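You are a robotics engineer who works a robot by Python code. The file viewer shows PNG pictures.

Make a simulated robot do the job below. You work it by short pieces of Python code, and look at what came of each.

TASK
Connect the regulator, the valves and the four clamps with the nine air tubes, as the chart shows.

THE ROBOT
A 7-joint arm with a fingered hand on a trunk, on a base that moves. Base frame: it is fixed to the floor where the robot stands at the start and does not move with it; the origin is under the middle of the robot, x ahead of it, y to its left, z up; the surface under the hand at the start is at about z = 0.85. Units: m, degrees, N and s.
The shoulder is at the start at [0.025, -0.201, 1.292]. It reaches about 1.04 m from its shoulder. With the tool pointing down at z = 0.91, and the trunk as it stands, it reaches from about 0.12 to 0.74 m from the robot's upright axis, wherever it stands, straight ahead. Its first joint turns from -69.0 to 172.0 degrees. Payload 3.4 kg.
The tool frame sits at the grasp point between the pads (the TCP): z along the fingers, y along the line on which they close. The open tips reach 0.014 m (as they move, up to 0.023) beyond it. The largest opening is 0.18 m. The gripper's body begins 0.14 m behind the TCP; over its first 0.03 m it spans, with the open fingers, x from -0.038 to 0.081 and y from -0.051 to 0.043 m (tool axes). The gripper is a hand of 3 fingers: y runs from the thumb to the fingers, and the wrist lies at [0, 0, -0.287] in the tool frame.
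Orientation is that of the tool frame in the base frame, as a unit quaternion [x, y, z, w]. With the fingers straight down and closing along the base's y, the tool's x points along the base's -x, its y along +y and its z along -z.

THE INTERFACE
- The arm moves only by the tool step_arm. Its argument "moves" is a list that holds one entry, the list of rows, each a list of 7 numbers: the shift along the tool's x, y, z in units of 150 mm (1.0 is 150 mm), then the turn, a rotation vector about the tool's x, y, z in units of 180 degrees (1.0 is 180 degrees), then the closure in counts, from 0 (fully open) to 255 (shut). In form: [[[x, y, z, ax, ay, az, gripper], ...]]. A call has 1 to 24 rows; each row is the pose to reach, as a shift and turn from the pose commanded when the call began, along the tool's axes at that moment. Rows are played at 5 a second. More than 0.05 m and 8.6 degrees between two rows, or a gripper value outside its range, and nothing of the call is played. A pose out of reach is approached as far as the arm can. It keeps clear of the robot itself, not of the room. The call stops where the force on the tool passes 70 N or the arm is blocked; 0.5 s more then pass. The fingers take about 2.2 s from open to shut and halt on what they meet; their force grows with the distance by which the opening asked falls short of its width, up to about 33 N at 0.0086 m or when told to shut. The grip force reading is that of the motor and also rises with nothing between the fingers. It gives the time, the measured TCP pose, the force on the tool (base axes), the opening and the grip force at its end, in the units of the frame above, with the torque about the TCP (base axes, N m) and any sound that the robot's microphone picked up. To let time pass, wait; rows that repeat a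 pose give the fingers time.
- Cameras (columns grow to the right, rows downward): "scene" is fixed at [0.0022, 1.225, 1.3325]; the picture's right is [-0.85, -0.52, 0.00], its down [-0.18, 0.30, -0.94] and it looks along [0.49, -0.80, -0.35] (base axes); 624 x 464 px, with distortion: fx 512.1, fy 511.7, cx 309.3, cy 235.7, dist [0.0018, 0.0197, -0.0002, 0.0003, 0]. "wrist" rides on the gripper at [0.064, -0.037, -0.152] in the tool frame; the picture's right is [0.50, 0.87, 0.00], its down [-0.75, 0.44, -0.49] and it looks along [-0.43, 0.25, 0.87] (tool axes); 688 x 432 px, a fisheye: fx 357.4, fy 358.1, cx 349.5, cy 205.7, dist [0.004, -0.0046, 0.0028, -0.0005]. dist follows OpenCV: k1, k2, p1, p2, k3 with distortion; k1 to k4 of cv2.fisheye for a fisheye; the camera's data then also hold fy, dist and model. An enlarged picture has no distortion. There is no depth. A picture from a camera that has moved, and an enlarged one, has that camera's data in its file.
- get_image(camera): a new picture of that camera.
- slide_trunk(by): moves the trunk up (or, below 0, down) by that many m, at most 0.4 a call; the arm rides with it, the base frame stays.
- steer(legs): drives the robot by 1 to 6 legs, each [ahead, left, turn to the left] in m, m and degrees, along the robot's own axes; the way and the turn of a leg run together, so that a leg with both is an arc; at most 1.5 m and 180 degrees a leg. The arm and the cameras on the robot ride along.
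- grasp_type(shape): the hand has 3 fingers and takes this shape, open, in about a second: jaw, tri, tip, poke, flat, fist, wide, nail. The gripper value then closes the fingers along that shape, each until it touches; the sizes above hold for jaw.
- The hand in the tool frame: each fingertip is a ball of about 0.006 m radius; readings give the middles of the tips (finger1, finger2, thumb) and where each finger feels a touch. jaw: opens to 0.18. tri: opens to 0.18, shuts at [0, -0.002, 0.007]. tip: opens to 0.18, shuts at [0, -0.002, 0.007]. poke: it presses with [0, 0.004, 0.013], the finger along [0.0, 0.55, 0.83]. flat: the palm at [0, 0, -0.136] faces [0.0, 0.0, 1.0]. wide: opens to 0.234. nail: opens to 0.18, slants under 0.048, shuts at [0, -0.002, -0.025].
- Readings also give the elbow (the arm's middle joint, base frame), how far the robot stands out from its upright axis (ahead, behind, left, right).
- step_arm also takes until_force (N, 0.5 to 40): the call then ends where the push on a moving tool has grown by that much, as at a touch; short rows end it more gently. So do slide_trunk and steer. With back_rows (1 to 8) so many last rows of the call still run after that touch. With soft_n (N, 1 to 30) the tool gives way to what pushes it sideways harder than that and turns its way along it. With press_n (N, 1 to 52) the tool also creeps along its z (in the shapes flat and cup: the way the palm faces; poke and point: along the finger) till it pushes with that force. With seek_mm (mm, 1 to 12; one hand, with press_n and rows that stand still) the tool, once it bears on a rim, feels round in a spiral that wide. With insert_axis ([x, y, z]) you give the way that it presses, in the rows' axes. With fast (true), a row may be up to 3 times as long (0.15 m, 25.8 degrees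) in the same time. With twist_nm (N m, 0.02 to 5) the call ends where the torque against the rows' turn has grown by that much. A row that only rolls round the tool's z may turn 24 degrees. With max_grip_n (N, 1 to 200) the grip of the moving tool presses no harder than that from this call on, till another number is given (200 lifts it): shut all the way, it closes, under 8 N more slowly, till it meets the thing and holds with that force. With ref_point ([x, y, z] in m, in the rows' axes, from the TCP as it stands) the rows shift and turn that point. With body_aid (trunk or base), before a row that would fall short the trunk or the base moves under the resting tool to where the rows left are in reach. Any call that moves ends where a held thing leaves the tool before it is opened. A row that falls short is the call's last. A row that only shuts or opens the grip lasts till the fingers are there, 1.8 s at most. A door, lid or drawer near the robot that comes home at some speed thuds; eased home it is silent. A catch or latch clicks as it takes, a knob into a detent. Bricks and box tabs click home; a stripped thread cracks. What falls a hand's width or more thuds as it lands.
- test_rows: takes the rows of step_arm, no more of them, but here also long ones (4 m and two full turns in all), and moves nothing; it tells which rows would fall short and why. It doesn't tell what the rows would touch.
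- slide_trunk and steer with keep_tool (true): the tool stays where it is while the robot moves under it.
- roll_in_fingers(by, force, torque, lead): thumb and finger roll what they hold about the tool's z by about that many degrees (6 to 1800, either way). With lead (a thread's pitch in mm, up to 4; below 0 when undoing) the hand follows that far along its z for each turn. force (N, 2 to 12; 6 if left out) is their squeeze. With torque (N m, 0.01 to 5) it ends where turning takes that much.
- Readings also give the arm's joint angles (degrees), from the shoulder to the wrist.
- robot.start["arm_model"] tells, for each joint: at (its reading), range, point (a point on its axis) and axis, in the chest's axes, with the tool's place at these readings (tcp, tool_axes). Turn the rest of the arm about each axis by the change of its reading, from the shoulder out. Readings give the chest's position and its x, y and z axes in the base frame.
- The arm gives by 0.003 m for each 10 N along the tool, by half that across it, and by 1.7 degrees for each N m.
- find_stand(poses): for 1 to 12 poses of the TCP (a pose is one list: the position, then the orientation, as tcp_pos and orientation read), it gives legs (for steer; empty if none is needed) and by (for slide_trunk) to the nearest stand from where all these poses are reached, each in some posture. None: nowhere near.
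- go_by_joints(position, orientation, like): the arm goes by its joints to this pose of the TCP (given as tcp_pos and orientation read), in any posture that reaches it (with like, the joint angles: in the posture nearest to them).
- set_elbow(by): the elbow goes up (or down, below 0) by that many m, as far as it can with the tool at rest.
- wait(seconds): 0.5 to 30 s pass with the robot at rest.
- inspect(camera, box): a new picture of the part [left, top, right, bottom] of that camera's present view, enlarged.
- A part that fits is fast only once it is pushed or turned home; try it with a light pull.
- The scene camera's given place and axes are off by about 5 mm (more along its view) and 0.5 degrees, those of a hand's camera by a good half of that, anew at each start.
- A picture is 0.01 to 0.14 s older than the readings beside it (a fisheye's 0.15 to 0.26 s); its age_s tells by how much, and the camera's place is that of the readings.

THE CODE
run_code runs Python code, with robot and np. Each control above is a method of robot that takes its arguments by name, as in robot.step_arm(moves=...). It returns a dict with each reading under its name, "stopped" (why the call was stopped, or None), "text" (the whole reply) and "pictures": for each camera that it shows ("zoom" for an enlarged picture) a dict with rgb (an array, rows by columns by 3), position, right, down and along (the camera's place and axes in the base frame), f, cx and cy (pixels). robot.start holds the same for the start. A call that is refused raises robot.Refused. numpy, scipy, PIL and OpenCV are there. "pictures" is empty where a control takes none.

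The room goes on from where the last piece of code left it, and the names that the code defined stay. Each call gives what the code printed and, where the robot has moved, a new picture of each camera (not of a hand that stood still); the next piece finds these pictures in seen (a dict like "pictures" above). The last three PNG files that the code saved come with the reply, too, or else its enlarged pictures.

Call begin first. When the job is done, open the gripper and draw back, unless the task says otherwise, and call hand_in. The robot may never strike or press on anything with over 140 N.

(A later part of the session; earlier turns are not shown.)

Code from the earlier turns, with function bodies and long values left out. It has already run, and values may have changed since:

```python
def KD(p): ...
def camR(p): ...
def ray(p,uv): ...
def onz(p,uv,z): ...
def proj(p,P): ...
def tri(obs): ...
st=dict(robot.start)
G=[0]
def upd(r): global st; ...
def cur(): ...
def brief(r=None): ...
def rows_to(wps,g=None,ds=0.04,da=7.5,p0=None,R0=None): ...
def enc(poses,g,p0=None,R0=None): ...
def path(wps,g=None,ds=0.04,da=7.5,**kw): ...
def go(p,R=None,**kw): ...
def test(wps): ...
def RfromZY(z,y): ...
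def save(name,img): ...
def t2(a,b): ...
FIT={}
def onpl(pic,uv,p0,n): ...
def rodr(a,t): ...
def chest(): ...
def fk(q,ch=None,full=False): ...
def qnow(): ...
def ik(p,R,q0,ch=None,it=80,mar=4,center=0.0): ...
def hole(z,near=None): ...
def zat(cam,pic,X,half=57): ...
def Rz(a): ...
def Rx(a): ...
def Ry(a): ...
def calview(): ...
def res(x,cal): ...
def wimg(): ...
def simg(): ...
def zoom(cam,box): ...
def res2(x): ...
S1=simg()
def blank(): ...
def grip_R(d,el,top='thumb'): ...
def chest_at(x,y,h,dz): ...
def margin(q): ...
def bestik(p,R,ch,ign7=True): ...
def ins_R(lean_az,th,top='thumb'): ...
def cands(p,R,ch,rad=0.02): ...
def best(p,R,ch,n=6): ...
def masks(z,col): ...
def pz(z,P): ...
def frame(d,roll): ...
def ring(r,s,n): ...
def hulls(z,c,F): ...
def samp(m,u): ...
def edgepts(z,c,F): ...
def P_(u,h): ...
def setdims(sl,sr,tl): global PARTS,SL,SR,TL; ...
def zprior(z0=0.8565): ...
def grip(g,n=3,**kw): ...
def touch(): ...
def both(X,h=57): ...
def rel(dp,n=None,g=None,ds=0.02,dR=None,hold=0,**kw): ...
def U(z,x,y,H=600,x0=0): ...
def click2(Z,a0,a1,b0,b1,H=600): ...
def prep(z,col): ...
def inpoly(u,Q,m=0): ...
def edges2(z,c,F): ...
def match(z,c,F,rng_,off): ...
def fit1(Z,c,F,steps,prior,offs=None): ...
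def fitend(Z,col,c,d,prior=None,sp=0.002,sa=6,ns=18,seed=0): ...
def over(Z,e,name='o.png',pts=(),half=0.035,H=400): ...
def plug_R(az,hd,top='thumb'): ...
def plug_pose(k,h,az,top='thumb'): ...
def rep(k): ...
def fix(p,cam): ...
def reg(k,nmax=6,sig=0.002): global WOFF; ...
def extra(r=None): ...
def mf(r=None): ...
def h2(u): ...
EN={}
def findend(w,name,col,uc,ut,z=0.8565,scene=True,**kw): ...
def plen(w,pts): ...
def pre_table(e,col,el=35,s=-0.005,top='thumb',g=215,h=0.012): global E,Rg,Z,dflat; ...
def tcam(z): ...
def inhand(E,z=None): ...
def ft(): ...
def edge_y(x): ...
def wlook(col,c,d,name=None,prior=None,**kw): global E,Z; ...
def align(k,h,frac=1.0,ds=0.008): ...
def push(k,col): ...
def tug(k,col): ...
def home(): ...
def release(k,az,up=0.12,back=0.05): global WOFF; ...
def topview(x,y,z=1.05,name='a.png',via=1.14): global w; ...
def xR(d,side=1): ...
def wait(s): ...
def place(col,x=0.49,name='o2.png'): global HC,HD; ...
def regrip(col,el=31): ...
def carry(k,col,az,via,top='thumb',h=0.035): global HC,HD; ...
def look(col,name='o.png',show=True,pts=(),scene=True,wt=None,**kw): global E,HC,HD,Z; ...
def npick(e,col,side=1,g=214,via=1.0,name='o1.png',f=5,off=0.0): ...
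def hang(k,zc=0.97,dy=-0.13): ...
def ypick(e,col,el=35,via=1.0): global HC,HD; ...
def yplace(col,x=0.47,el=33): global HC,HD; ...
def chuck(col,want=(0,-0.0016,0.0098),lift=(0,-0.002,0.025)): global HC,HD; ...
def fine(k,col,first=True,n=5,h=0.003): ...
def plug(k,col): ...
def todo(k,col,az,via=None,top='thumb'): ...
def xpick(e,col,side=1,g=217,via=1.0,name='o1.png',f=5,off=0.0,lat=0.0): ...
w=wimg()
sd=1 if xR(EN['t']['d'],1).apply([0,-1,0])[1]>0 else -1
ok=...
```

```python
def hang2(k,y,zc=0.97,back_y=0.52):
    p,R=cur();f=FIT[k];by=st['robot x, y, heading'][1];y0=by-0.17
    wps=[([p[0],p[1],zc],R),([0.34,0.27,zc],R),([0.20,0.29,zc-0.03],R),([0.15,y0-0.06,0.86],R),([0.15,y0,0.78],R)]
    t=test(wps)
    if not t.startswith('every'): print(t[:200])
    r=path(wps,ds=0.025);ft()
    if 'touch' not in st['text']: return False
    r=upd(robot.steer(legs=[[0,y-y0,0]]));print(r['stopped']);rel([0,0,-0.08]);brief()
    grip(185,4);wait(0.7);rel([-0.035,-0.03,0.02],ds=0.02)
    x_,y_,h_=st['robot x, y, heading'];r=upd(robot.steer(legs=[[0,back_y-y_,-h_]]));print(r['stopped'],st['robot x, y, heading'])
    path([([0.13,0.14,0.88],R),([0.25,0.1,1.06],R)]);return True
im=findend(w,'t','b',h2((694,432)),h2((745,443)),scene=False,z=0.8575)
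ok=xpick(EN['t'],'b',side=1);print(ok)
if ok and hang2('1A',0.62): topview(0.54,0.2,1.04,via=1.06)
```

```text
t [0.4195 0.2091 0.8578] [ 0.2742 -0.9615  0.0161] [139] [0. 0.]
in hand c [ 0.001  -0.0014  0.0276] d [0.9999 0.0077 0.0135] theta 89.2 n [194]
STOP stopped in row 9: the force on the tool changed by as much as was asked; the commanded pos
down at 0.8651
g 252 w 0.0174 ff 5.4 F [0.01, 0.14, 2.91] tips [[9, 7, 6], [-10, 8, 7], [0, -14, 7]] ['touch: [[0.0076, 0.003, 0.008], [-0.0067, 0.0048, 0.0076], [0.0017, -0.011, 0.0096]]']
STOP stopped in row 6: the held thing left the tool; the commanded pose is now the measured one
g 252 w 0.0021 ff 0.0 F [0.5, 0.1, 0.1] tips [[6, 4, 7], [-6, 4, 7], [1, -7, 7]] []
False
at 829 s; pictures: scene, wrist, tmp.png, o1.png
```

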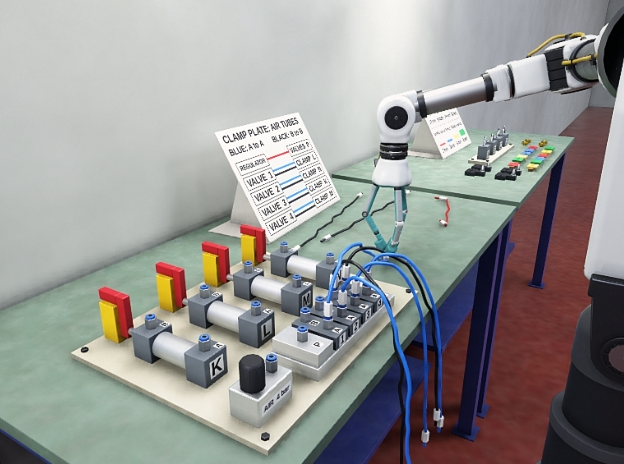

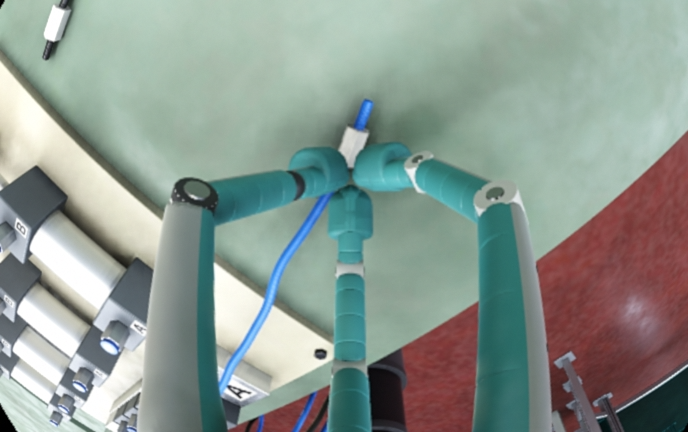

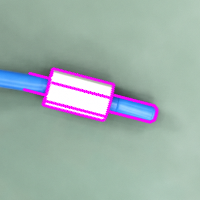

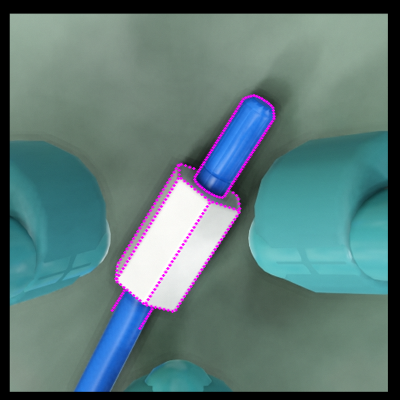

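```python
grip(205,3);rel([0,0,0.02]);w=wimg();c0=EN['t']['c']
Z=[zat('wrist',w,c0)];E=fitend(Z,'b',c0,EN['t']['d'],prior=lambda c,d:np.array([(c[2]-0.8575)*2,d[2]*0.002]),sp=0.005,sa=15,ns=40);print(E['c'],E['d'],E['n']);over(Z,E,'o2.png')
def hang2(k,y,zc=0.95,back_y=0.52):
    p,R=cur();f=FIT[k];by=st['robot x, y, heading'][1];y0=by-0.17
    wps=[([p[0],p[1],zc],R),([0.34,0.27,zc],R),([0.20,0.29,zc-0.03],R),([0.14,y0-0.06,0.85],R),([0.14,y0,0.77],R)]
    t=test(wps)
    if not t.startswith('every'): print(t[:200])
    r=path(wps,ds=0.025);ft()
    if 'touch' not in st['text'] or r['stopped']: return False
    r=upd(robot.steer(legs=[[0,y-y0,0]]));print(r['stopped']);rel([0,0,-0.08]);brief()
    grip(200,4);wait(0.7);rel([-0.03,-0.03,0.02],ds=0.02)
    x_,y_,h_=st['robot x, y, heading'];r=upd(robot.steer(legs=[[0,back_y-y_,-h_]]));print(r['stopped'],st['robot x, y, heading'])
    path([([0.13,0.14,0.88],R),([0.25,0.1,1.06],R)]);upd(robot.grasp_type(shape='tri'));G[0]=0;return True
if E['n'][0]>100:
    rel([0,0,0.06]);ok=npick(E,'b',side=1,via=0.95);print(ok)
    if ok and hang2('1A',0.62): topview(0.54,0.2,1.04,via=1.06)
```

```text
[0.4246 0.2001 0.8576] [ 0.4367 -0.8995 -0.0143] [145]
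in hand c [-0.0001  0.0007  0.0027] d [0.9998 0.0031 0.02  ] theta 88.9 n [175]
STOP stopped in row 12: the force on the tool changed by as much as was asked; the commanded po
touch at 0.8568070346423072
g 252 w 0.0165 ff 5.2 F [0.43, 0.6, 3.2] tips [[10, 5, -26], [-11, 8, -26], [0, -16, -25]] ['touch: [[0.0087, 0.0017, -0.0248], [-0.0068, 0.0044, -0.0251], [0.0006, -0.0122, -0.0223]]']
g 252 w 0.0148 ff 3.5 F [0.5, -0.3, 0.0] tips [[9, 6, -26], [-9, 7, -26], [1, -14, -25]] ['touch: [[0.0079, 0.0005, -0.0259], [-0.0051, 0.0041, -0.0255], [0.001, -0.0097, -0.0247]]']
True
g 252 w 0.0141 ff 3.5 F [0.2, 0.1, -0.8] tips [[9, 6, -26], [-9, 6, -26], [0, -14, -25]] ['touch: [[0.0068, 0.001, -0.0209], [-0.0047, 0.0029, -0.0243], [-0.0005, -0.0096, -0.0243]]']
None
t 857.3 pos [0.1423, 0.6192, 0.6886] q [0.846, -0.534, -0.001, -0.003] F [0.1, -0.9, -0.4] T [0.05, 0.0, -0.03] w 0.0141 ff 3.8 stop None J [58.1, 49.1, -119.1, 122.8, -142.8, 63.0, 67.5]
None [-0.0428, 0.5236, 0.2]
at 873 s; pictures: scene, wrist, o2.png, o1.png, a.png
```

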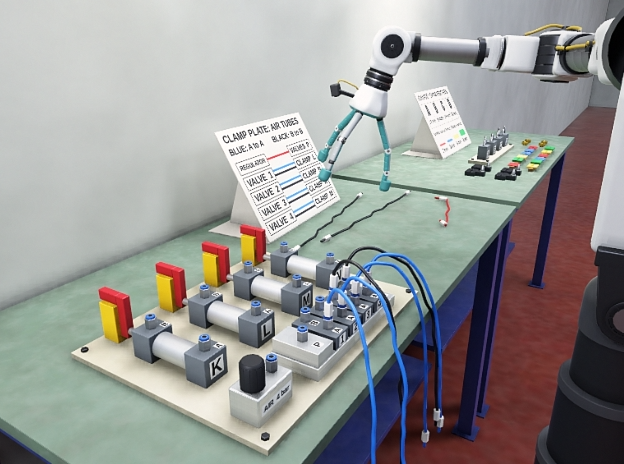

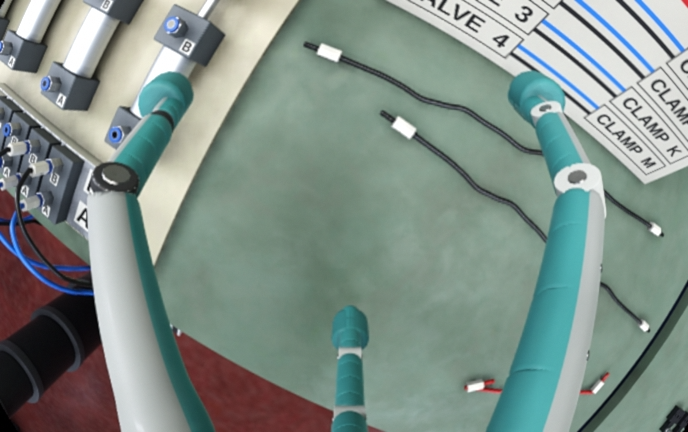

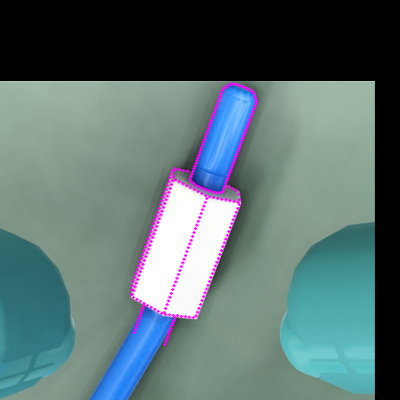

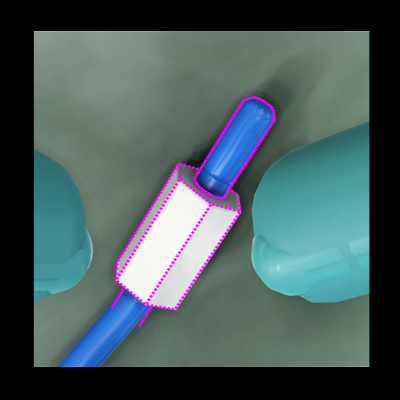

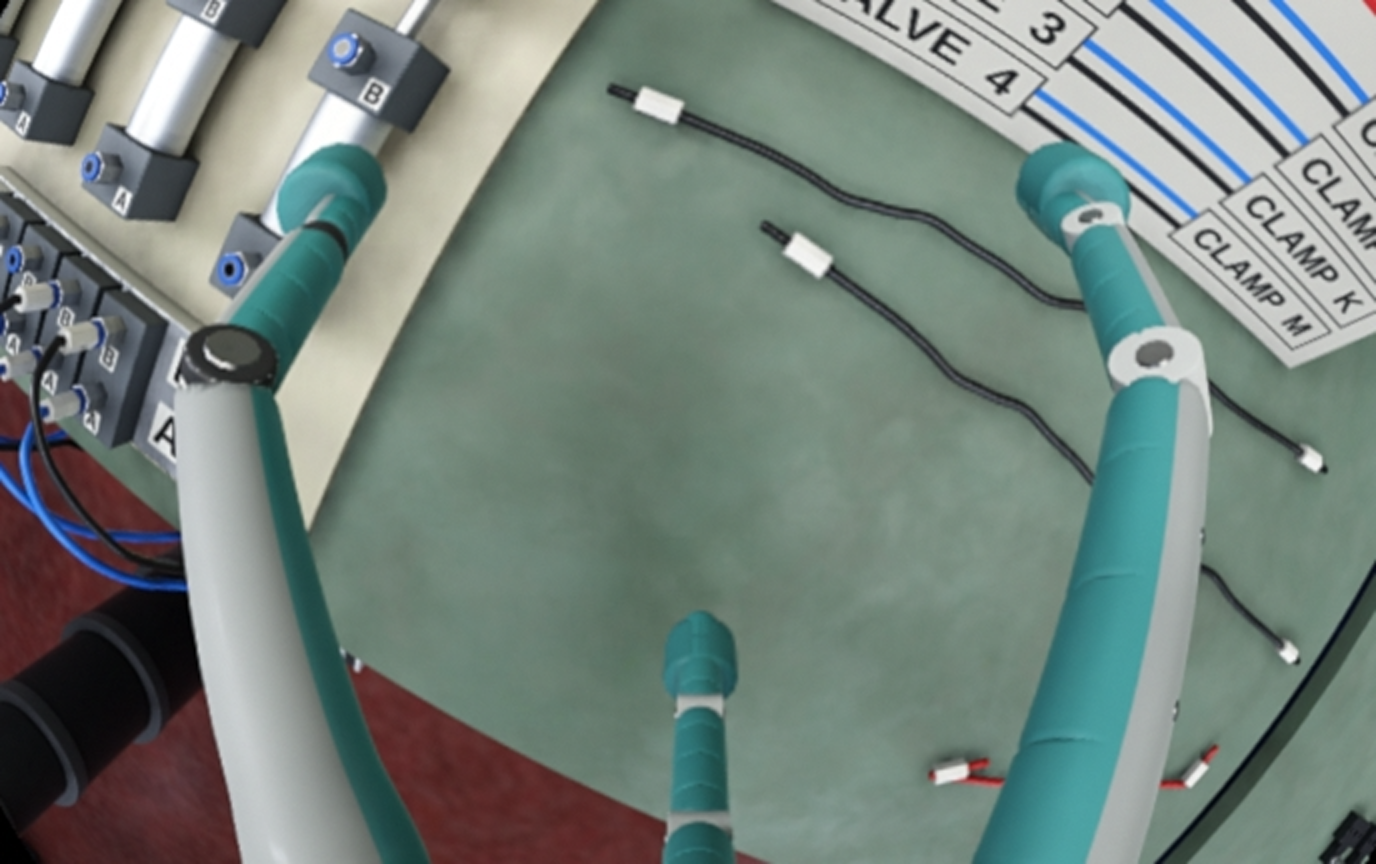

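```python
im=findend(w,'k3','k',h2((808,255)),h2((764,227)),scene=False,z=0.8575)
im=findend(w,'k4','k',h2((659,105)),h2((609,90)),scene=False,z=0.8575)
def base_to(x,y,h=0,**kw):
    x_,y_,h_=st['robot x, y, heading'];v=Rz(-h_).apply([x-x_,y-y_,0]);r=upd(robot.steer(legs=[[float(v[0]),float(v[1]),float(h-h_)]],**kw));print('base',st['robot x, y, heading'],r['stopped']);return r
base_to(-0.035,0.40)
ok=ypick(EN['k3'],'k')
if not ok and 'touch' in st['text']: rel([0,0,0.012],ds=0.004,hold=1);ok='touch' in st['text']
ok=ok and yplace('k',0.48) and chuck('k');print('grip',ok)
if ok:
    HD=np.array([0,-0.22,0.975]);path([(cur()[0]+[0,0.01,0.08],grip_R([0,1,0],45)),([0.47,0.33,1.06],grip_R([0,1,0],70))],ds=0.02,da=5);base_to(-0.035,0.62)
    ok=todo('2B','k',90,via=[([0.43,0.56,1.06],grip_R([0,1,0],90))]);print('plug',ok)
if ok: release('2B',90);topview(0.47,0.24,1.06)
```

```text
k3 [0.6011 0.1675 0.8576] [ 0.0453  0.9987 -0.0251] [122] [-0.  0.]
k4 [0.6268 0.2699 0.8572] [-0.1463  0.9891 -0.0158] [137] [-0. -0.]
base [-0.0332, 0.4039, -0.3] None
in hand c [-0.0011  0.0175  0.0192] d [-0.0002 -0.5779  0.8161] theta 35.3 n [106]
STOP stopped in row 10: the force on the tool changed by as much as was asked; the commanded po
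g 250 w 0.0071 ff 4.9 F [-0.5, 0.4, -0.6] tips [[6, 2, 6], [-8, 2, 6], [0, -4, 5]] ['touch: [-, [-0.0029, 0.0015, 0.0083], [-0.0006, -0.005, 0.0098]]']
grip False
at 896 s; pictures: scene, wrist, tmp.png, o1.png
```

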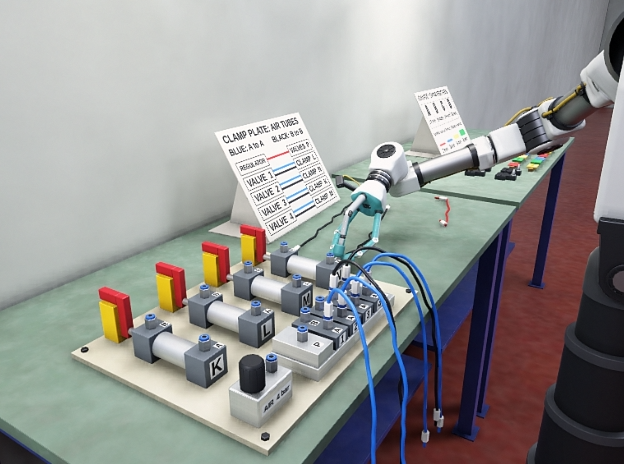

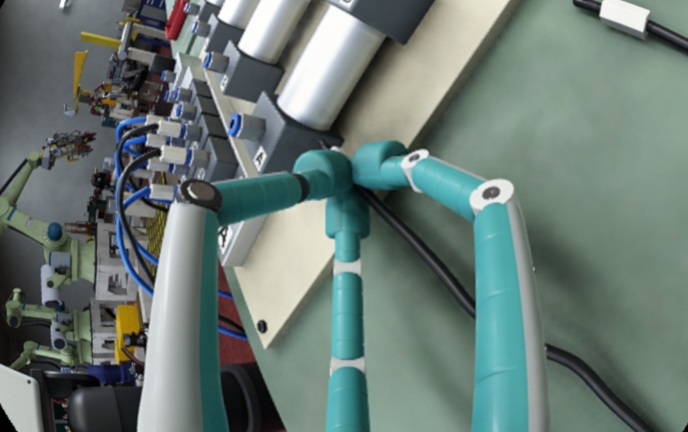

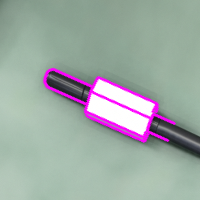

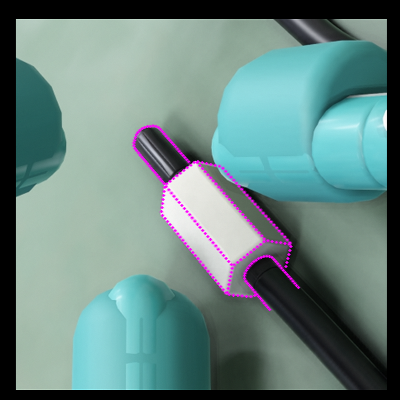

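```python
print(st['text']);w=wimg();p,R=tcam(w);Z=[zat('wrist',w,p+R.apply([0,0,0.012])),zat('scene',S1,p,52)];over(Z,None,H=500)
```

```text
time: 896.0
tcp_pos: [0.4806, 0.3164, 0.8942]
orientation: [0.877, -0.001, 0.0, -0.48]
force: [0.0, 0.0, 0.0]
mean force: [-0.05, -0.02, -0.15]
torque: [0.02, -0.01, -0.03]
gripper_width: 0.0036
finger_force: 1.3
shape: tri
fingertips: [[0.0075, 0.0025, 0.0077], [-0.0081, 0.0031, 0.0065], [-0.0004, -0.0053, 0.0054]]
joint angles: [41.6, 51.7, -66.2, 81.1, -53.2, 56.2, -93.6]
elbow: [0.1665, -0.0838, 1.1318]
trunk travel left (down, up): [-0.426, 0.116]
robot x, y, heading: [-0.0355, 0.4013, -0.2]
stands out: [0.601, 0.278, 0.269, 0.57]
chest position: [-0.0285, 0.3951, 1.3203]
chest axes: [[0.9999, -0.0015, -0.0108], [0.0015, 1.0, 0.005], [0.0108, -0.005, 0.9999]]
at 896 s; pictures: o.png
```

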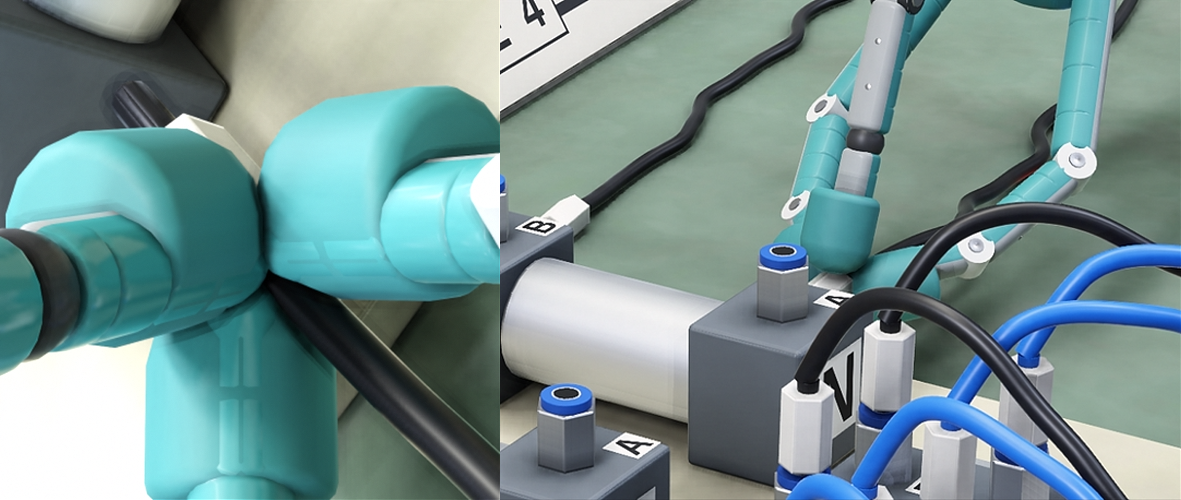

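```python
c0=p+R.apply([0,-0.004,0.022]);d0=R.apply([0,-0.55,0.83])
E=fitend(Z[:1],'k',c0,d0,prior=lambda c,d:np.cross(p+R.apply([0,0.002,0.008])-c,d)*1.5,sp=0.003,sa=8,ns=40);HC,HD=inhand(E);print(E['c'],E['d']);over(Z,E,'o1.png')
tgt=np.array([0.48,edge_y(0.48)-0.0045,0.8665])
```

```text
in hand c [ 0.0011 -0.0047  0.015 ] d [ 0.0875 -0.6994  0.7094] theta 44.8 n [16]
[0.4834 0.332  0.8894] [0.0891 0.9739 0.2086]
at 896 s; pictures: o1.png
```

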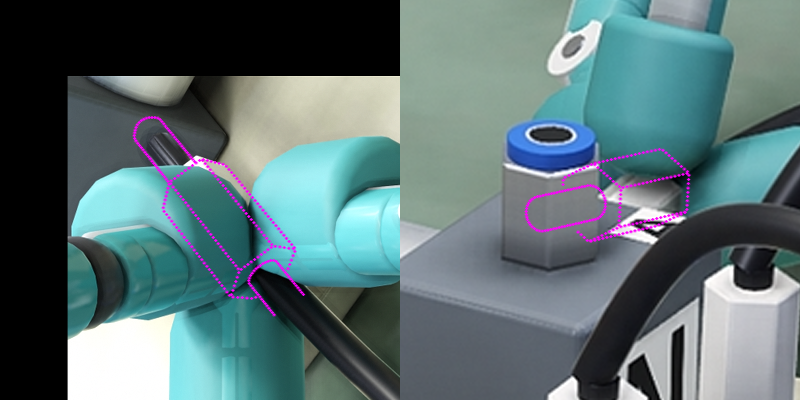

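```python
rel([-0.002,-0.007,-0.008]);rel([0,0,-0.011],ds=0.002,until_force=2);grip(212,4);wait(0.5)
wlook('k',tgt,np.array([0,1,0.12]),'o2.png',prior=lambda c,d:np.array([(c[2]-0.867)*3]),sp=0.004,sa=10,ns=30);inhand(E);print('rests',E['c']-tgt,E['d'])
```

```text
in hand c [-0.0011 -0.0041  0.0228] d [-0.0709 -0.6493  0.7572] theta 40.8 n [80]
rests [-0.0029  0.0091  0.0005] [-0.0676  0.9879  0.1394]
at 901 s; pictures: scene, wrist, o2.png
```

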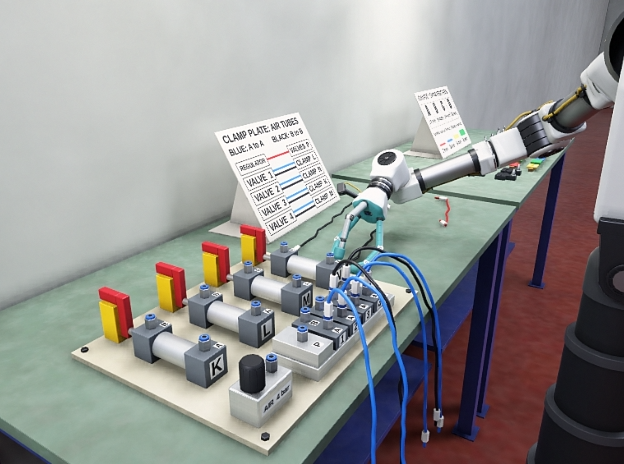

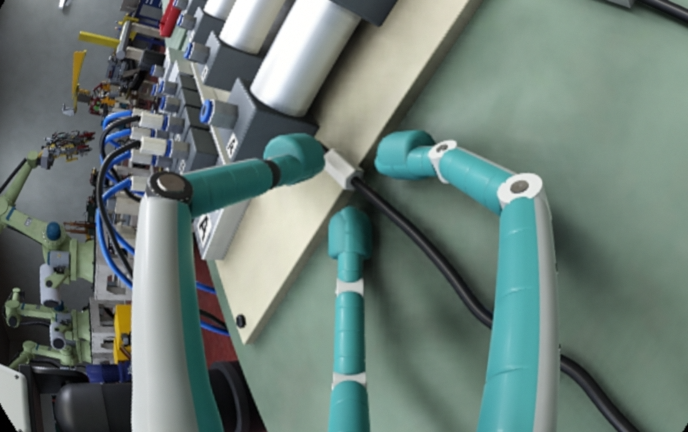

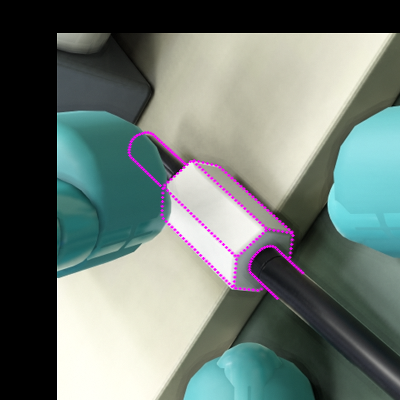

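```python
def nudge(col,tgt):
    p,R=tcam(Z[0]);d=E['d']*[1,1,0];d/=np.linalg.norm(d);dp=E['c']-0.006*d+[0,0,0.0005]-R.apply([0,0.0062,0.007])-p;mv=(tgt-E['c'])*[1,1,0]
    rel([0,0,0.006]);rel(dp*[1,1,0]);grip(228,2);rel([0,0,dp[2]-0.006],ds=0.001,until_force=2);grip(250,4,max_grip_n=4);ft()
    rel(mv+[0,0,0.001],ds=0.003,hold=1);grip(212,4);wait(0.5)
    wlook(col,tgt,np.array([0,1,0.12]),'o2.png',prior=lambda c,d:np.array([(c[2]-0.867)*3]),sp=0.003,sa=8,ns=30);inhand(E);print('rests',E['c']-tgt,E['d'])
    return E['n'][0]>70 and np.linalg.norm(E['c']-tgt)<0.004 and abs(E['d'][0])<0.25 and E['d'][2]<0.25
ok=nudge('k',tgt) and chuck('k');print('grip',ok)
def to_valve(k,col,az,by=0.62):
    global HD
    HD=np.array([0,-0.22,0.975]);path([(cur()[0]+[0,0.01,0.08],grip_R([0,1,0],45)),([0.47,0.33,1.06],grip_R([0,1,0],70))],ds=0.02,da=5);base_to(-0.035,by)
    ok=todo(k,col,az,via=[([0.43,FIT[k][1],1.06],grip_R([0,1,0],90))]);print('plug',ok);return ok
if ok: ok=to_valve('2B','k',90)
if ok: release('2B',90);topview(0.47,0.24,1.06)
```

```text
STOP stopped in row 6: the force on the tool changed by as much as was asked; the commanded pos
g 250 w 0.009 ff 4.0 F [-0.05, 0.01, 0.87] tips [[10, 2, 5], [-9, 2, 6], [-1, -7, 6]] ['touch: [[0.0062, 0.0041, 0.0085], [-0.0049, 0.0041, 0.0089], -]']
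in hand c [0.001  0.003  0.0138] d [-0.0473 -0.636   0.7702] theta 39.6 n [119]
rests [0.0009 0.001  0.0005] [-0.0456  0.9916  0.121 ]
g 250 w 0.0177 ff 15.3 F [0.01, 0.29, 0.44] tips [[9, 4, 5], [-10, 5, 5], [0, -10, 5]] ['touch: [[0.0062, 0.0025, 0.0046], [-0.006, 0.0028, 0.0049], [0.0001, -0.0063, 0.006]]']
g 255 w 0.0178 ff 28.2 F [-0.09, -0.17, -0.2] tips [[8, 6, 5], [-9, 5, 5], [0, -8, 4]] ['touch: [[0.0063, 0.0035, 0.004], [-0.0064, 0.0031, 0.0048], [0.0002, -0.0048, 0.0049]]']
in hand c [ 0.     -0.0011  0.0099] d [-0.049  -0.4051  0.913 ] theta 24.1 n [56]
grip True
base [-0.0319, 0.6183, 0.3] None
t 930.4 pos [0.3866, 0.5659, 0.9979] q [0.994, 0.002, 0.0, 0.11] F [-0.2, 0.8, -0.6] T [0.02, 0.0, 0.0] w 0.0168 ff 33.0 stop None J [90.6, 25.6, -96.3, 104.6, -94.0, 96.5, -11.1]
g 255 w 0.0168 ff 33.0 F [-0.03, 0.01, -0.16] tips [[7, 6, 6], [-8, 5, 5], [1, -8, 4]] ['touch: [[0.0054, 0.0049, 0.0041], [-0.0042, 0.0054, 0.0045], [0.0001, -0.0051, 0.0048]]']
reg ['2B', '1B', 'MA', 'P', 'NA'] WOFF [ 0.9 -0.5  1.3] res [0.1, 0.1, 0.3, 0.2, 0.6]
in hand c [ 0.0003 -0.0006  0.0111] d [-0.0301 -0.3056  0.9517] theta 17.9 n [48, 52]
tip-hole mm [-1.2  1.3 35.4] tilt [-1.7  5.2] offs [ 0.  -0.1  0.1 -0. ]
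in hand c [ 0.0003 -0.0006  0.0111] d [-0.0309 -0.3068  0.9513] theta 18.0 n [45, 52]
reg ['1B', 'MA', 'P', 'NA'] WOFF [-1.   0.6  2.2] res [0.2, 0.1, 0.1, 0.3]
in hand c [ 0.0003 -0.0006  0.0112] d [-0.0397 -0.2853  0.9576] theta 16.7 n [40, 55]
tip-hole mm [ 0.4 -0.9 10.4] tilt [-0.5 -1.1] offs [ 0.1 -0.   0.   0. ]
reg ['1B', 'MA', 'P', 'NA'] WOFF [ 0.6 -1.2  2. ] res [0.1, 0.2, 0.3, 0.3]
in hand c [ 0.0001 -0.0007  0.0123] d [-0.0366 -0.2815  0.9589] theta 16.5 n [35, 57]
tip-hole mm [-0.1 -0.   2.4] tilt [ 0.1 -0.2] offs [ 0.1  0.3 -0.2  0.2]
mouth [-0.12, -0.23, 0.46]
5 1.67 | 7 3.53 | 9 2.86 | 11 4.75 | 13 7.54 | 15 10.15 | 17 8.24 heard: snap | home [1.22, -0.17, 14.25]
pull [1.53, -0.5, -4.88] [] hand rose 3.2
plug True
at 959 s; pictures: scene, wrist, o.png, o1.png, a.png
```

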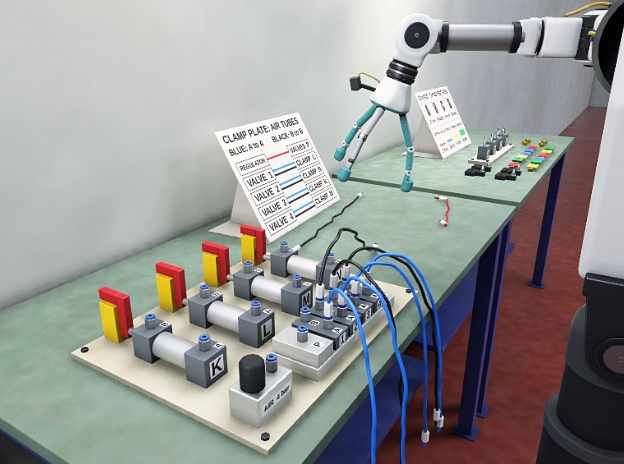

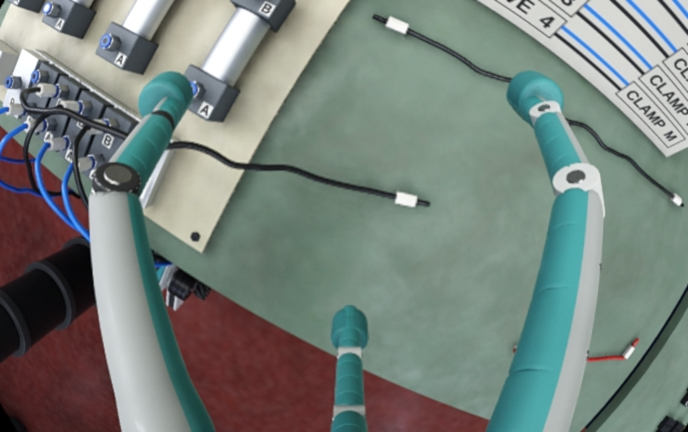

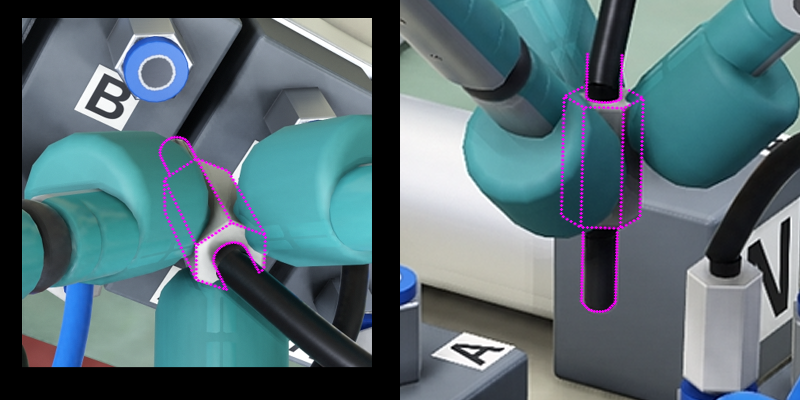

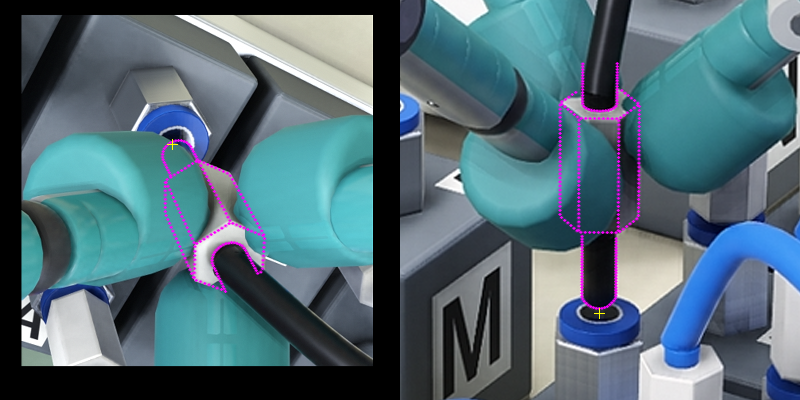

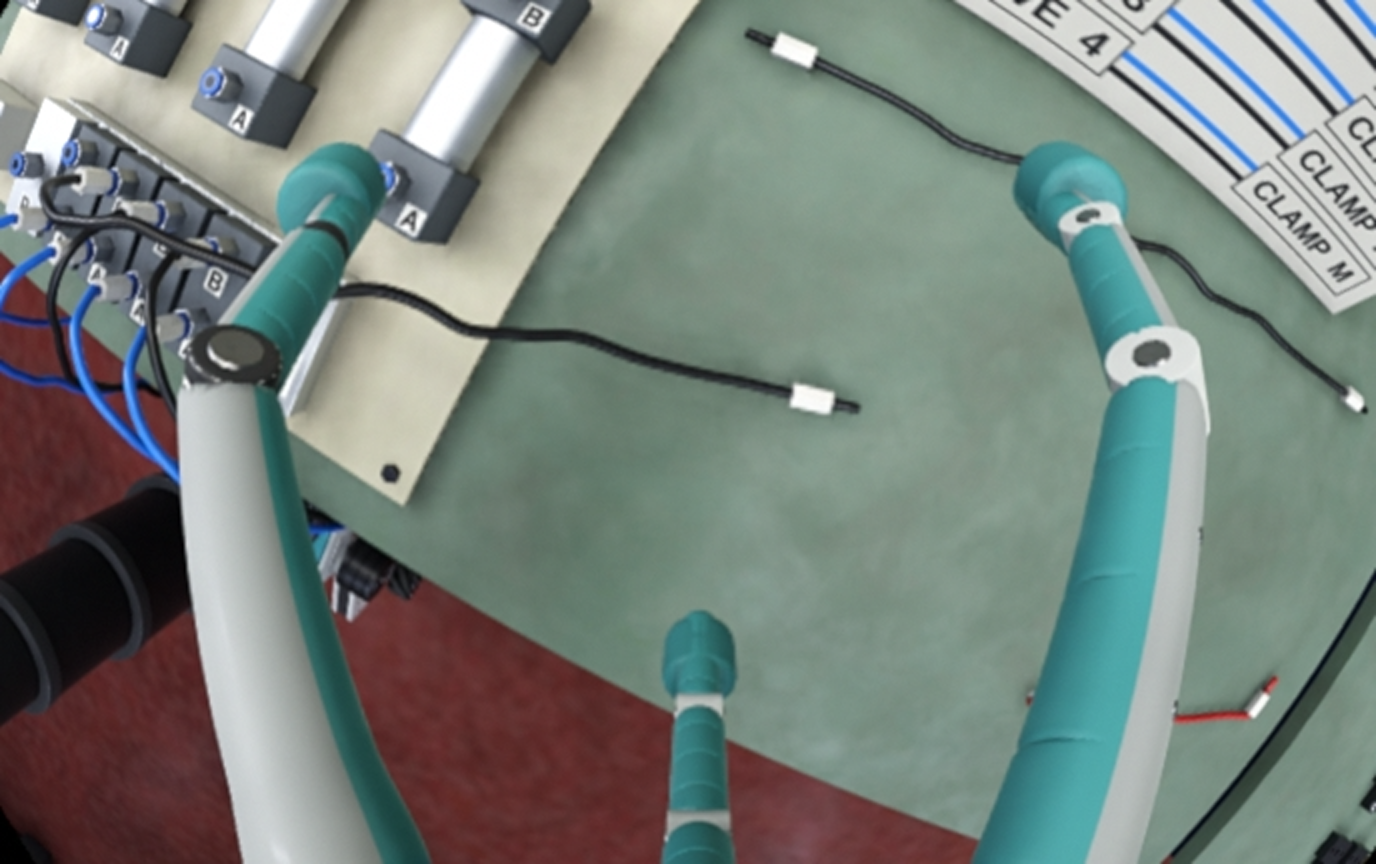

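```python
def hang2(k,y,zc=1.0,back_y=0.52):
    p,R=cur();f=FIT[k];by=st['robot x, y, heading'][1];y0=by-0.17
    wps=[([p[0],max(p[1],0.24),zc-0.04],R),([0.36,0.29,zc],R),([0.20,0.31,zc-0.03],R),([0.14,y0-0.06,0.87],R),([0.14,y0,0.80],R)]
    t=test(wps)
    if not t.startswith('every'): print(t[:200])
    r=path(wps,ds=0.025);ft()
    if 'touch' not in st['text'] or r['stopped']: return False
    r=upd(robot.steer(legs=[[0,y-y0,0]]));print(r['stopped']);rel([0,0,-0.10]);brief()
    grip(200,4);wait(0.7);rel([-0.03,-0.03,0.02],ds=0.02)
    base_to(-0.04,back_y)
    path([([0.13,min(0.14,back_y-0.36),0.88],R),([0.25,0.1,1.06],R)]);upd(robot.grasp_type(shape='tri'));G[0]=0;return True
im=findend(w,'t','k',h2((812,399)),h2((860,408)),scene=False,z=0.8575)
ok=npick(EN['t'],'k',side=1,via=1.02);print(ok)
if ok and hang2('2B',0.56,back_y=0.45): topview(0.54,0.2,1.04,via=1.06)
```

```text
t [0.4678 0.1665 0.8575] [ 0.3114 -0.9503 -0.0008] [139] [-0.  0.]
in hand c [ 0.0021 -0.0014  0.0031] d [ 0.9997 -0.005   0.0229] theta 88.7 n [135]
STOP stopped in row 14: the force on the tool changed by as much as was asked; the commanded po
touch at 0.8583637933170549
g 252 w 0.0163 ff 4.5 F [0.42, -0.33, 2.5] tips [[11, 7, -25], [-10, 7, -26], [1, -14, -26]] ['touch: [[0.0089, 0.004, -0.0256], [-0.0099, 0.003, -0.024], [-0.0009, -0.0104, -0.0246]]']
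g 252 w 0.014 ff 4.5 F [-0.3, -0.1, -1.1] tips [[9, 6, -24], [-11, 7, -24], [0, -13, -25]] ['touch: [[0.0085, 0.0017, -0.0219], [-0.0101, 0.0007, -0.0206], [0.0001, -0.0087, -0.0246]]']
True
would fall short: row 4, 5 (row 4: joint 4 at its end (1 is at the shoulder); short by 0.094 m and 0.0 degrees; another posture of the arm reaches the last pose; with body_aid the robot looks for a pl
Traceback (most recent call last):
  File "code91", line 15, in <module>
    if ok and hang2('2B',0.56,back_y=0.45): topview(0.54,0.2,1.04,via=1.06)
              ~~~~~^^^^^^^^^^^^^^^^^^^^^^^
  File "code91", line 7, in hang2
    r=path(wps,ds=0.025);ft()
  File "code3", line 32, in path
    r=upd(robot.step_arm(moves=[enc(P[:n],G[0])],**kw))
          ~~~~~~~~~~~~~~^^^^^^^^^^^^^^^^^^^^^^^^^^^^^^
Refused: row 1 steps farther than a row can; nothing moved
at 980 s; pictures: scene, wrist, tmp.png, o1.png
```

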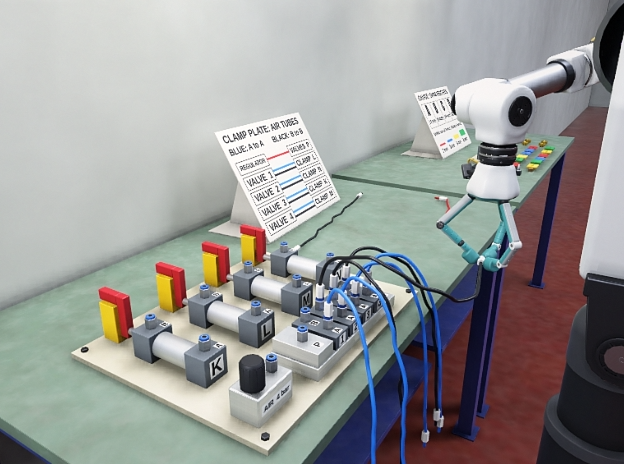

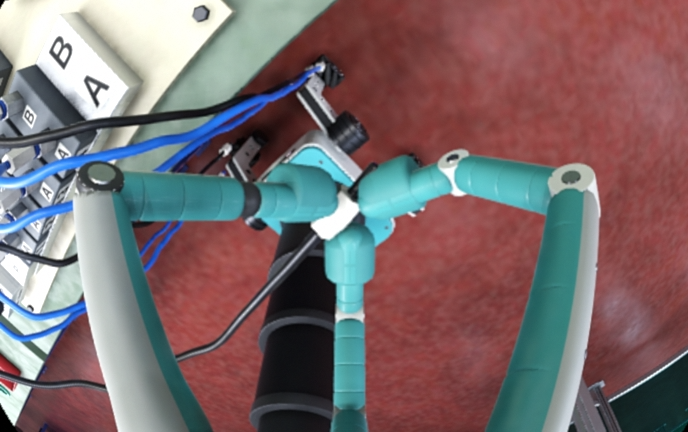

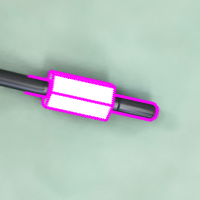

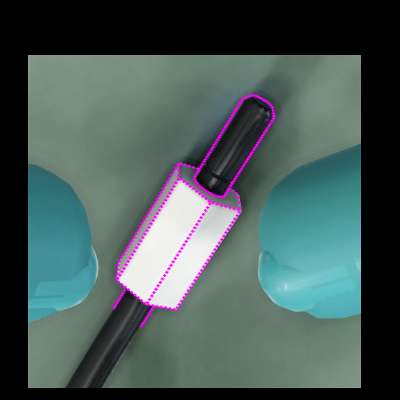

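```python
wait(0.5);brief();ft();R=cur()[1]
r=upd(robot.steer(legs=[[-0.08,0.06,0]],keep_tool=True));brief()
def finish_hang(y,back_y):
    R=cur()[1];y0=st['robot x, y, heading'][1]-0.2
    path([([0.14,y0-0.04,0.86],R),([0.14,y0,0.80],R)],ds=0.025);brief()
    r=upd(robot.steer(legs=[[0,y-y0,0]]));print(r['stopped']);rel([0,0,-0.10]);brief();ft()
    grip(200,4);wait(0.7);rel([-0.03,-0.03,0.02],ds=0.02)
    base_to(-0.12,back_y)
    path([([0.11,min(0.14,back_y-0.36),0.88],R),([0.25,0.1,1.06],R)]);upd(robot.grasp_type(shape='tri'));G[0]=0;base_to(-0.035,back_y)
finish_hang(0.56,0.45);topview(0.54,0.2,1.04,via=1.06)
```

```text
t 980.6 pos [0.1813, 0.3351, 0.9342] q [0.81, -0.586, -0.002, -0.001] F [-0.8, -0.2, 0.1] T [0.0, -0.01, 0.02] w 0.0131 ff 5.1 stop None J [75.0, 89.6, -96.5, 144.3, -108.1, 77.5, 38.7]
g 252 w 0.0131 ff 5.1 F [-0.5, 0.1, 0.0] tips [[10, 5, -25], [-11, 7, -24], [1, -13, -25]] ['touch: [[0.0079, 0.0003, -0.0195], [-0.0105, 0.0014, -0.0195], [-0.0008, -0.0087, -0.023]]']
t 983.5 pos [0.1793, 0.3354, 0.9347] q [0.81, -0.586, -0.004, -0.002] F [0.7, 0.8, -0.2] T [-0.01, 0.01, -0.01] w 0.0131 ff 5.1 stop None J [75.6, 90.0, -92.6, 128.8, -101.1, 76.5, 22.1]
t 986.7 pos [0.1403, 0.4752, 0.7967] q [0.81, -0.587, -0.002, -0.001] F [-0.5, -0.1, -0.5] T [0.02, -0.03, -0.02] w 0.013 ff 4.6 stop None J [61.0, 62.6, -100.5, 128.8, -125.0, 71.5, 55.3]
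None
t 990.6 pos [0.1396, 0.539, 0.6944] q [0.809, -0.588, -0.008, -0.007] F [0.2, -0.9, 0.2] T [0.17, -0.01, 0.03] w 0.0107 ff 4.9 stop None J [53.1, 56.9, -103.9, 115.8, -132.4, 61.8, 54.8]
g 252 w 0.0107 ff 4.9 F [0.2, -0.9, 0.2] tips [[7, 5, -26], [-11, 7, -24], [0, -12, -26]] ['touch: [[0.0032, 0.0043, -0.02], [-0.0086, 0.0018, -0.0207], [-0.0024, -0.0084, -0.0234]]']
base [-0.1182, 0.4538, 0.0] None
base [-0.0359, 0.4462, -0.5] None
at 1010 s; pictures: scene, wrist, a.png
```

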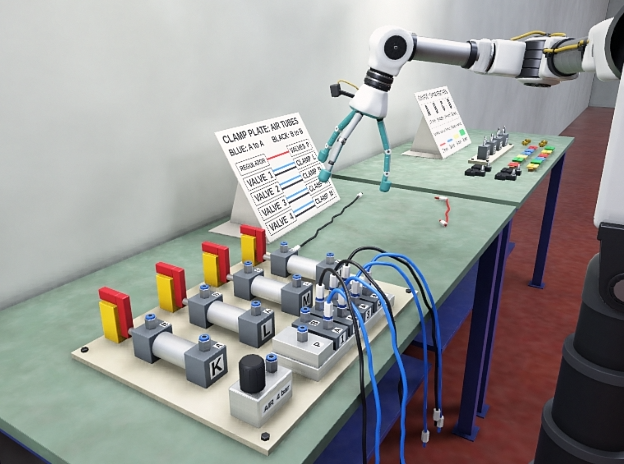

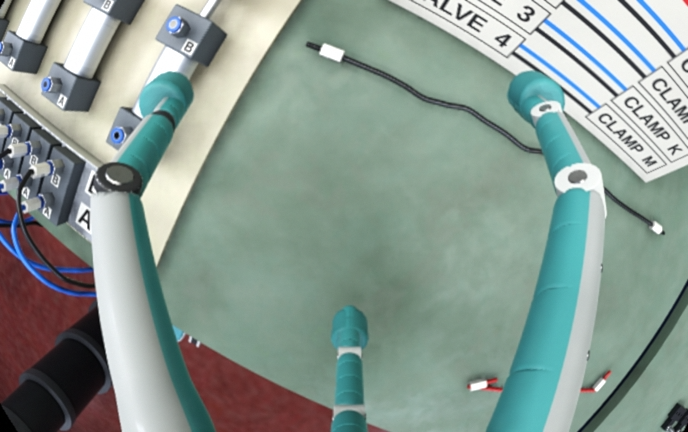

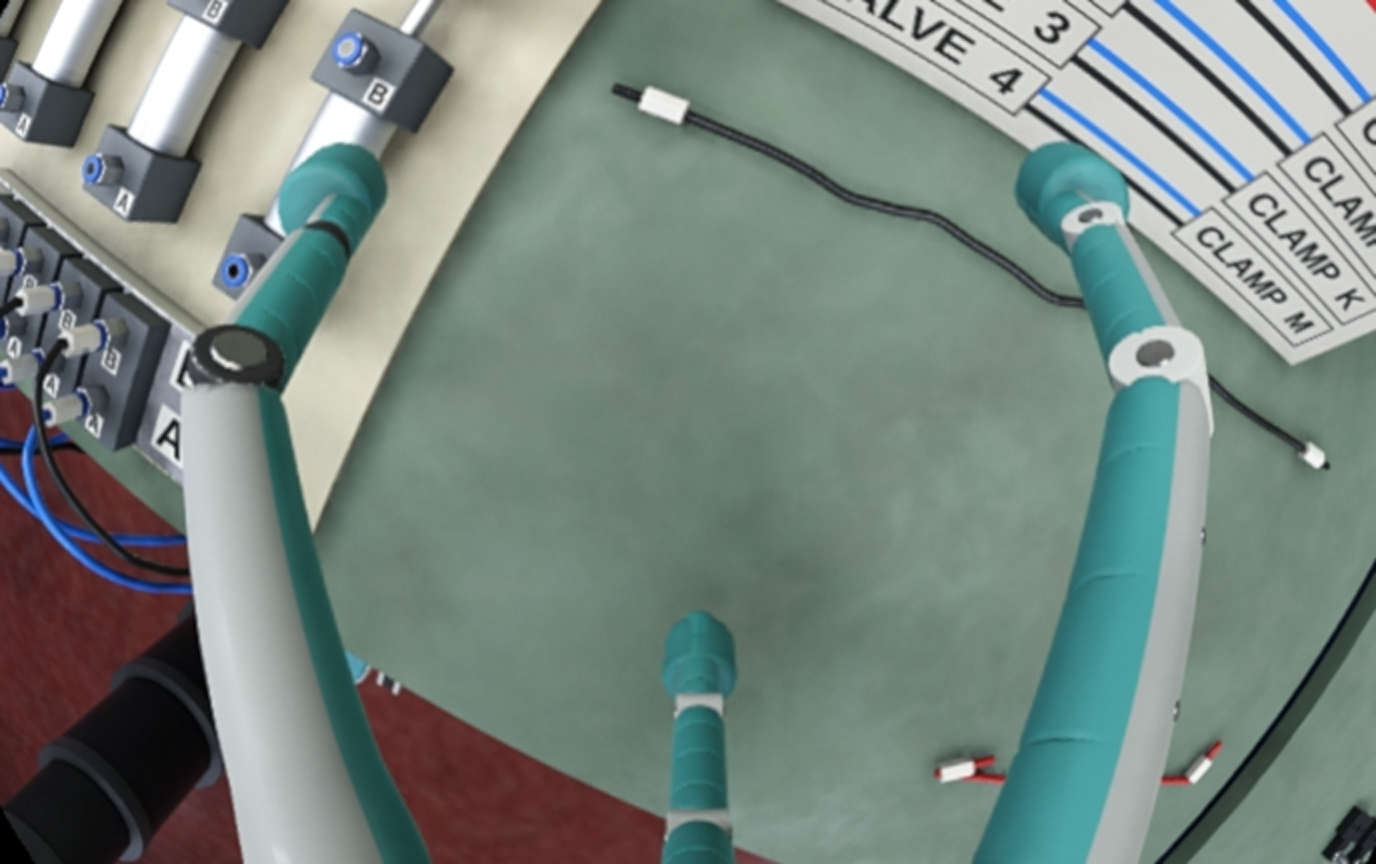

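```python
im=findend(w,'k4','k',h2((664,105)),h2((613,90)),scene=False,z=0.8575)
e=dict(EN['k4']);e['d']=np.array([-0.07,1,0])/np.hypot(0.07,1)
ok=ypick(e,'k')
if not ok and 'touch' in st['text']: rel([0,0,0.012],ds=0.004,hold=1);ok='touch' in st['text']
ok=ok and yplace('k',0.49) and chuck('k');print('grip',ok)
if ok: ok=to_valve('1B','k',90,0.66)
if ok: release('1B',90);topview(0.47,0.26,1.06)
```

```text
k4 [0.6267 0.2708 0.8574] [-0.1476  0.989   0.0027] [139] [-0. -0.]
in hand c [-0.003   0.0204  0.0204] d [-0.0658 -0.586   0.8077] theta 36.1 n [108]
STOP stopped in row 13: the force on the tool changed by as much as was asked; the commanded po
g 250 w 0.0113 ff 5.9 F [-0.2, 0.0, -0.4] tips [[9, 2, 6], [-8, 2, 6], [0, -6, 5]] ['touch: [[0.006, 0.0028, 0.0084], [-0.0059, 0.0031, 0.0096], [0.0002, -0.002, 0.0059]]']
in hand c [-0.0001  0.0026  0.0127] d [-0.0721 -0.7591  0.6469] theta 49.7 n [33]
in hand c [-0.0018  0.0011  0.0131] d [-0.2107 -0.6471  0.7327] theta 42.9 n [99]
rests [-0.0009  0.0015  0.0005] [-0.2121  0.9658  0.1492]
g 250 w 0.0141 ff 14.9 F [-0.46, 0.43, 1.23] tips [[9, 5, 6], [-8, 5, 6], [0, -9, 5]] ['touch: [[0.0049, 0.0015, 0.0045], [-0.0054, 0.0043, 0.0061], [-0.0016, -0.008, 0.0078]]']
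g 255 w 0.0144 ff 28.2 F [-0.16, 0.07, -0.12] tips [[6, 5, 6], [-9, 6, 6], [0, -7, 4]] ['touch: [[0.0042, 0.003, 0.0051], [-0.0069, 0.0038, 0.0048], [-0.0004, -0.0059, 0.0052]]']
in hand c [-0.0013  0.0006  0.0076] d [-0.0875 -0.2231  0.9709] theta 13.9 n [40]
grip True
base [-0.0376, 0.6653, 0.3] None
t 1052.9 pos [0.389, 0.6119, 0.9958] q [0.994, 0.0, 0.002, 0.111] F [0.3, 0.5, -0.3] T [0.04, 0.02, 0.01] w 0.0137 ff 32.9 stop None J [115.0, 17.0, -126.9, 104.2, -75.1, 70.2, -13.9]
g 255 w 0.0137 ff 32.9 F [0.0, -0.04, -0.14] tips [[7, 4, 6], [-8, 4, 4], [0, -8, 6]] ['touch: [[0.0045, 0.0023, 0.0058], [-0.0045, 0.0028, 0.0055], [-0.0008, -0.0078, 0.0057]]']
reg ['1B', 'P', 'LA', 'MA'] WOFF [-0.3 -1.2  1. ] res [0.1, 0.1, 0.3, 0.6]
in hand c [-0.001  -0.002   0.0085] d [-0.0496 -0.0482  0.9976] theta 4.0 n [36, 49]
tip-hole mm [-1.2 -3.1 35.4] tilt [-2.5 -9.9] offs [-0.1 -0.   0.  -0. ]
in hand c [-0.001  -0.0021  0.0085] d [-0.0516 -0.0518  0.9973] theta 4.2 n [33, 47]
reg ['P', 'LA', 'MA', 'R'] WOFF [-0.  -1.5  0.4] res [0.2, 0.1, 0.4, 0.3]
in hand c [-0.0003 -0.0012  0.0083] d [ 0.0438 -0.1748  0.9836] theta 10.4 n [48, 22]
tip-hole mm [4.1 2.3 9.9] tilt [5.2 6.9] offs [-0.1 -0.  -0.  -0. ]
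reg ['P', 'LA', 'MA'] WOFF [ 0.  -1.5  0.6] res [0.3, 0.2, 0.5]
in hand c [ 0.0001 -0.0012  0.0096] d [ 0.111  -0.2098  0.9714] theta 13.7 n [45, 24]
tip-hole mm [2.3 1.5 3.5] tilt [4.1 2.2] offs [-0.   0.1 -0.1  0.1]
reg ['1B', 'P', 'MA'] WOFF [-0.6 -1.1  1.1] res [0.0, 0.1, 0.6]
in hand c [-0.001  -0.0009  0.0084] d [-0.0332 -0.1615  0.9863] theta 9.5 n [31, 41]
tip-hole mm [-6.4 -0.5  4. ] tilt [-8.3 -2.5] offs [-0.   0.1 -0.1  0.1]
reg ['P', 'LA', 'MA'] WOFF [-0.3 -0.9 -0. ] res [0.5, 0.2, 0.6]
in hand c [-0.0012 -0.0003  0.0086] d [-0.0182 -0.1511  0.9883] theta 8.8 n [34, 50]
tip-hole mm [ 0.8 -1.6  2.6] tilt [ 0.4 -1. ] offs [-0.1 -0.   0.  -0. ]
reg ['P', 'LA', 'MA'] WOFF [ 0.7 -1.9  0.4] res [0.2, 0.1, 0.3]
in hand c [-0.0011 -0.0004  0.0084] d [-0.0154 -0.1518  0.9883] theta 8.8 n [36, 48]
tip-hole mm [-0.1 -0.1  3.5] tilt [ 0.4 -0. ] offs [-0.1  0.   0.  -0. ]
mouth [0.48, -1.05, 0.95]
5 2.6 | 7 3.13 | 9 3.36 | 11 5.2 | 13 8.31 | 15 9.74 | 17 7.93 heard: snap | home [-0.76, -1.72, 14.06]
pull [0.39, 0.08, -4.85] [] hand rose 1.9
plug True
at 1086 s; pictures: scene, wrist, o.png, o1.png, a.png
```

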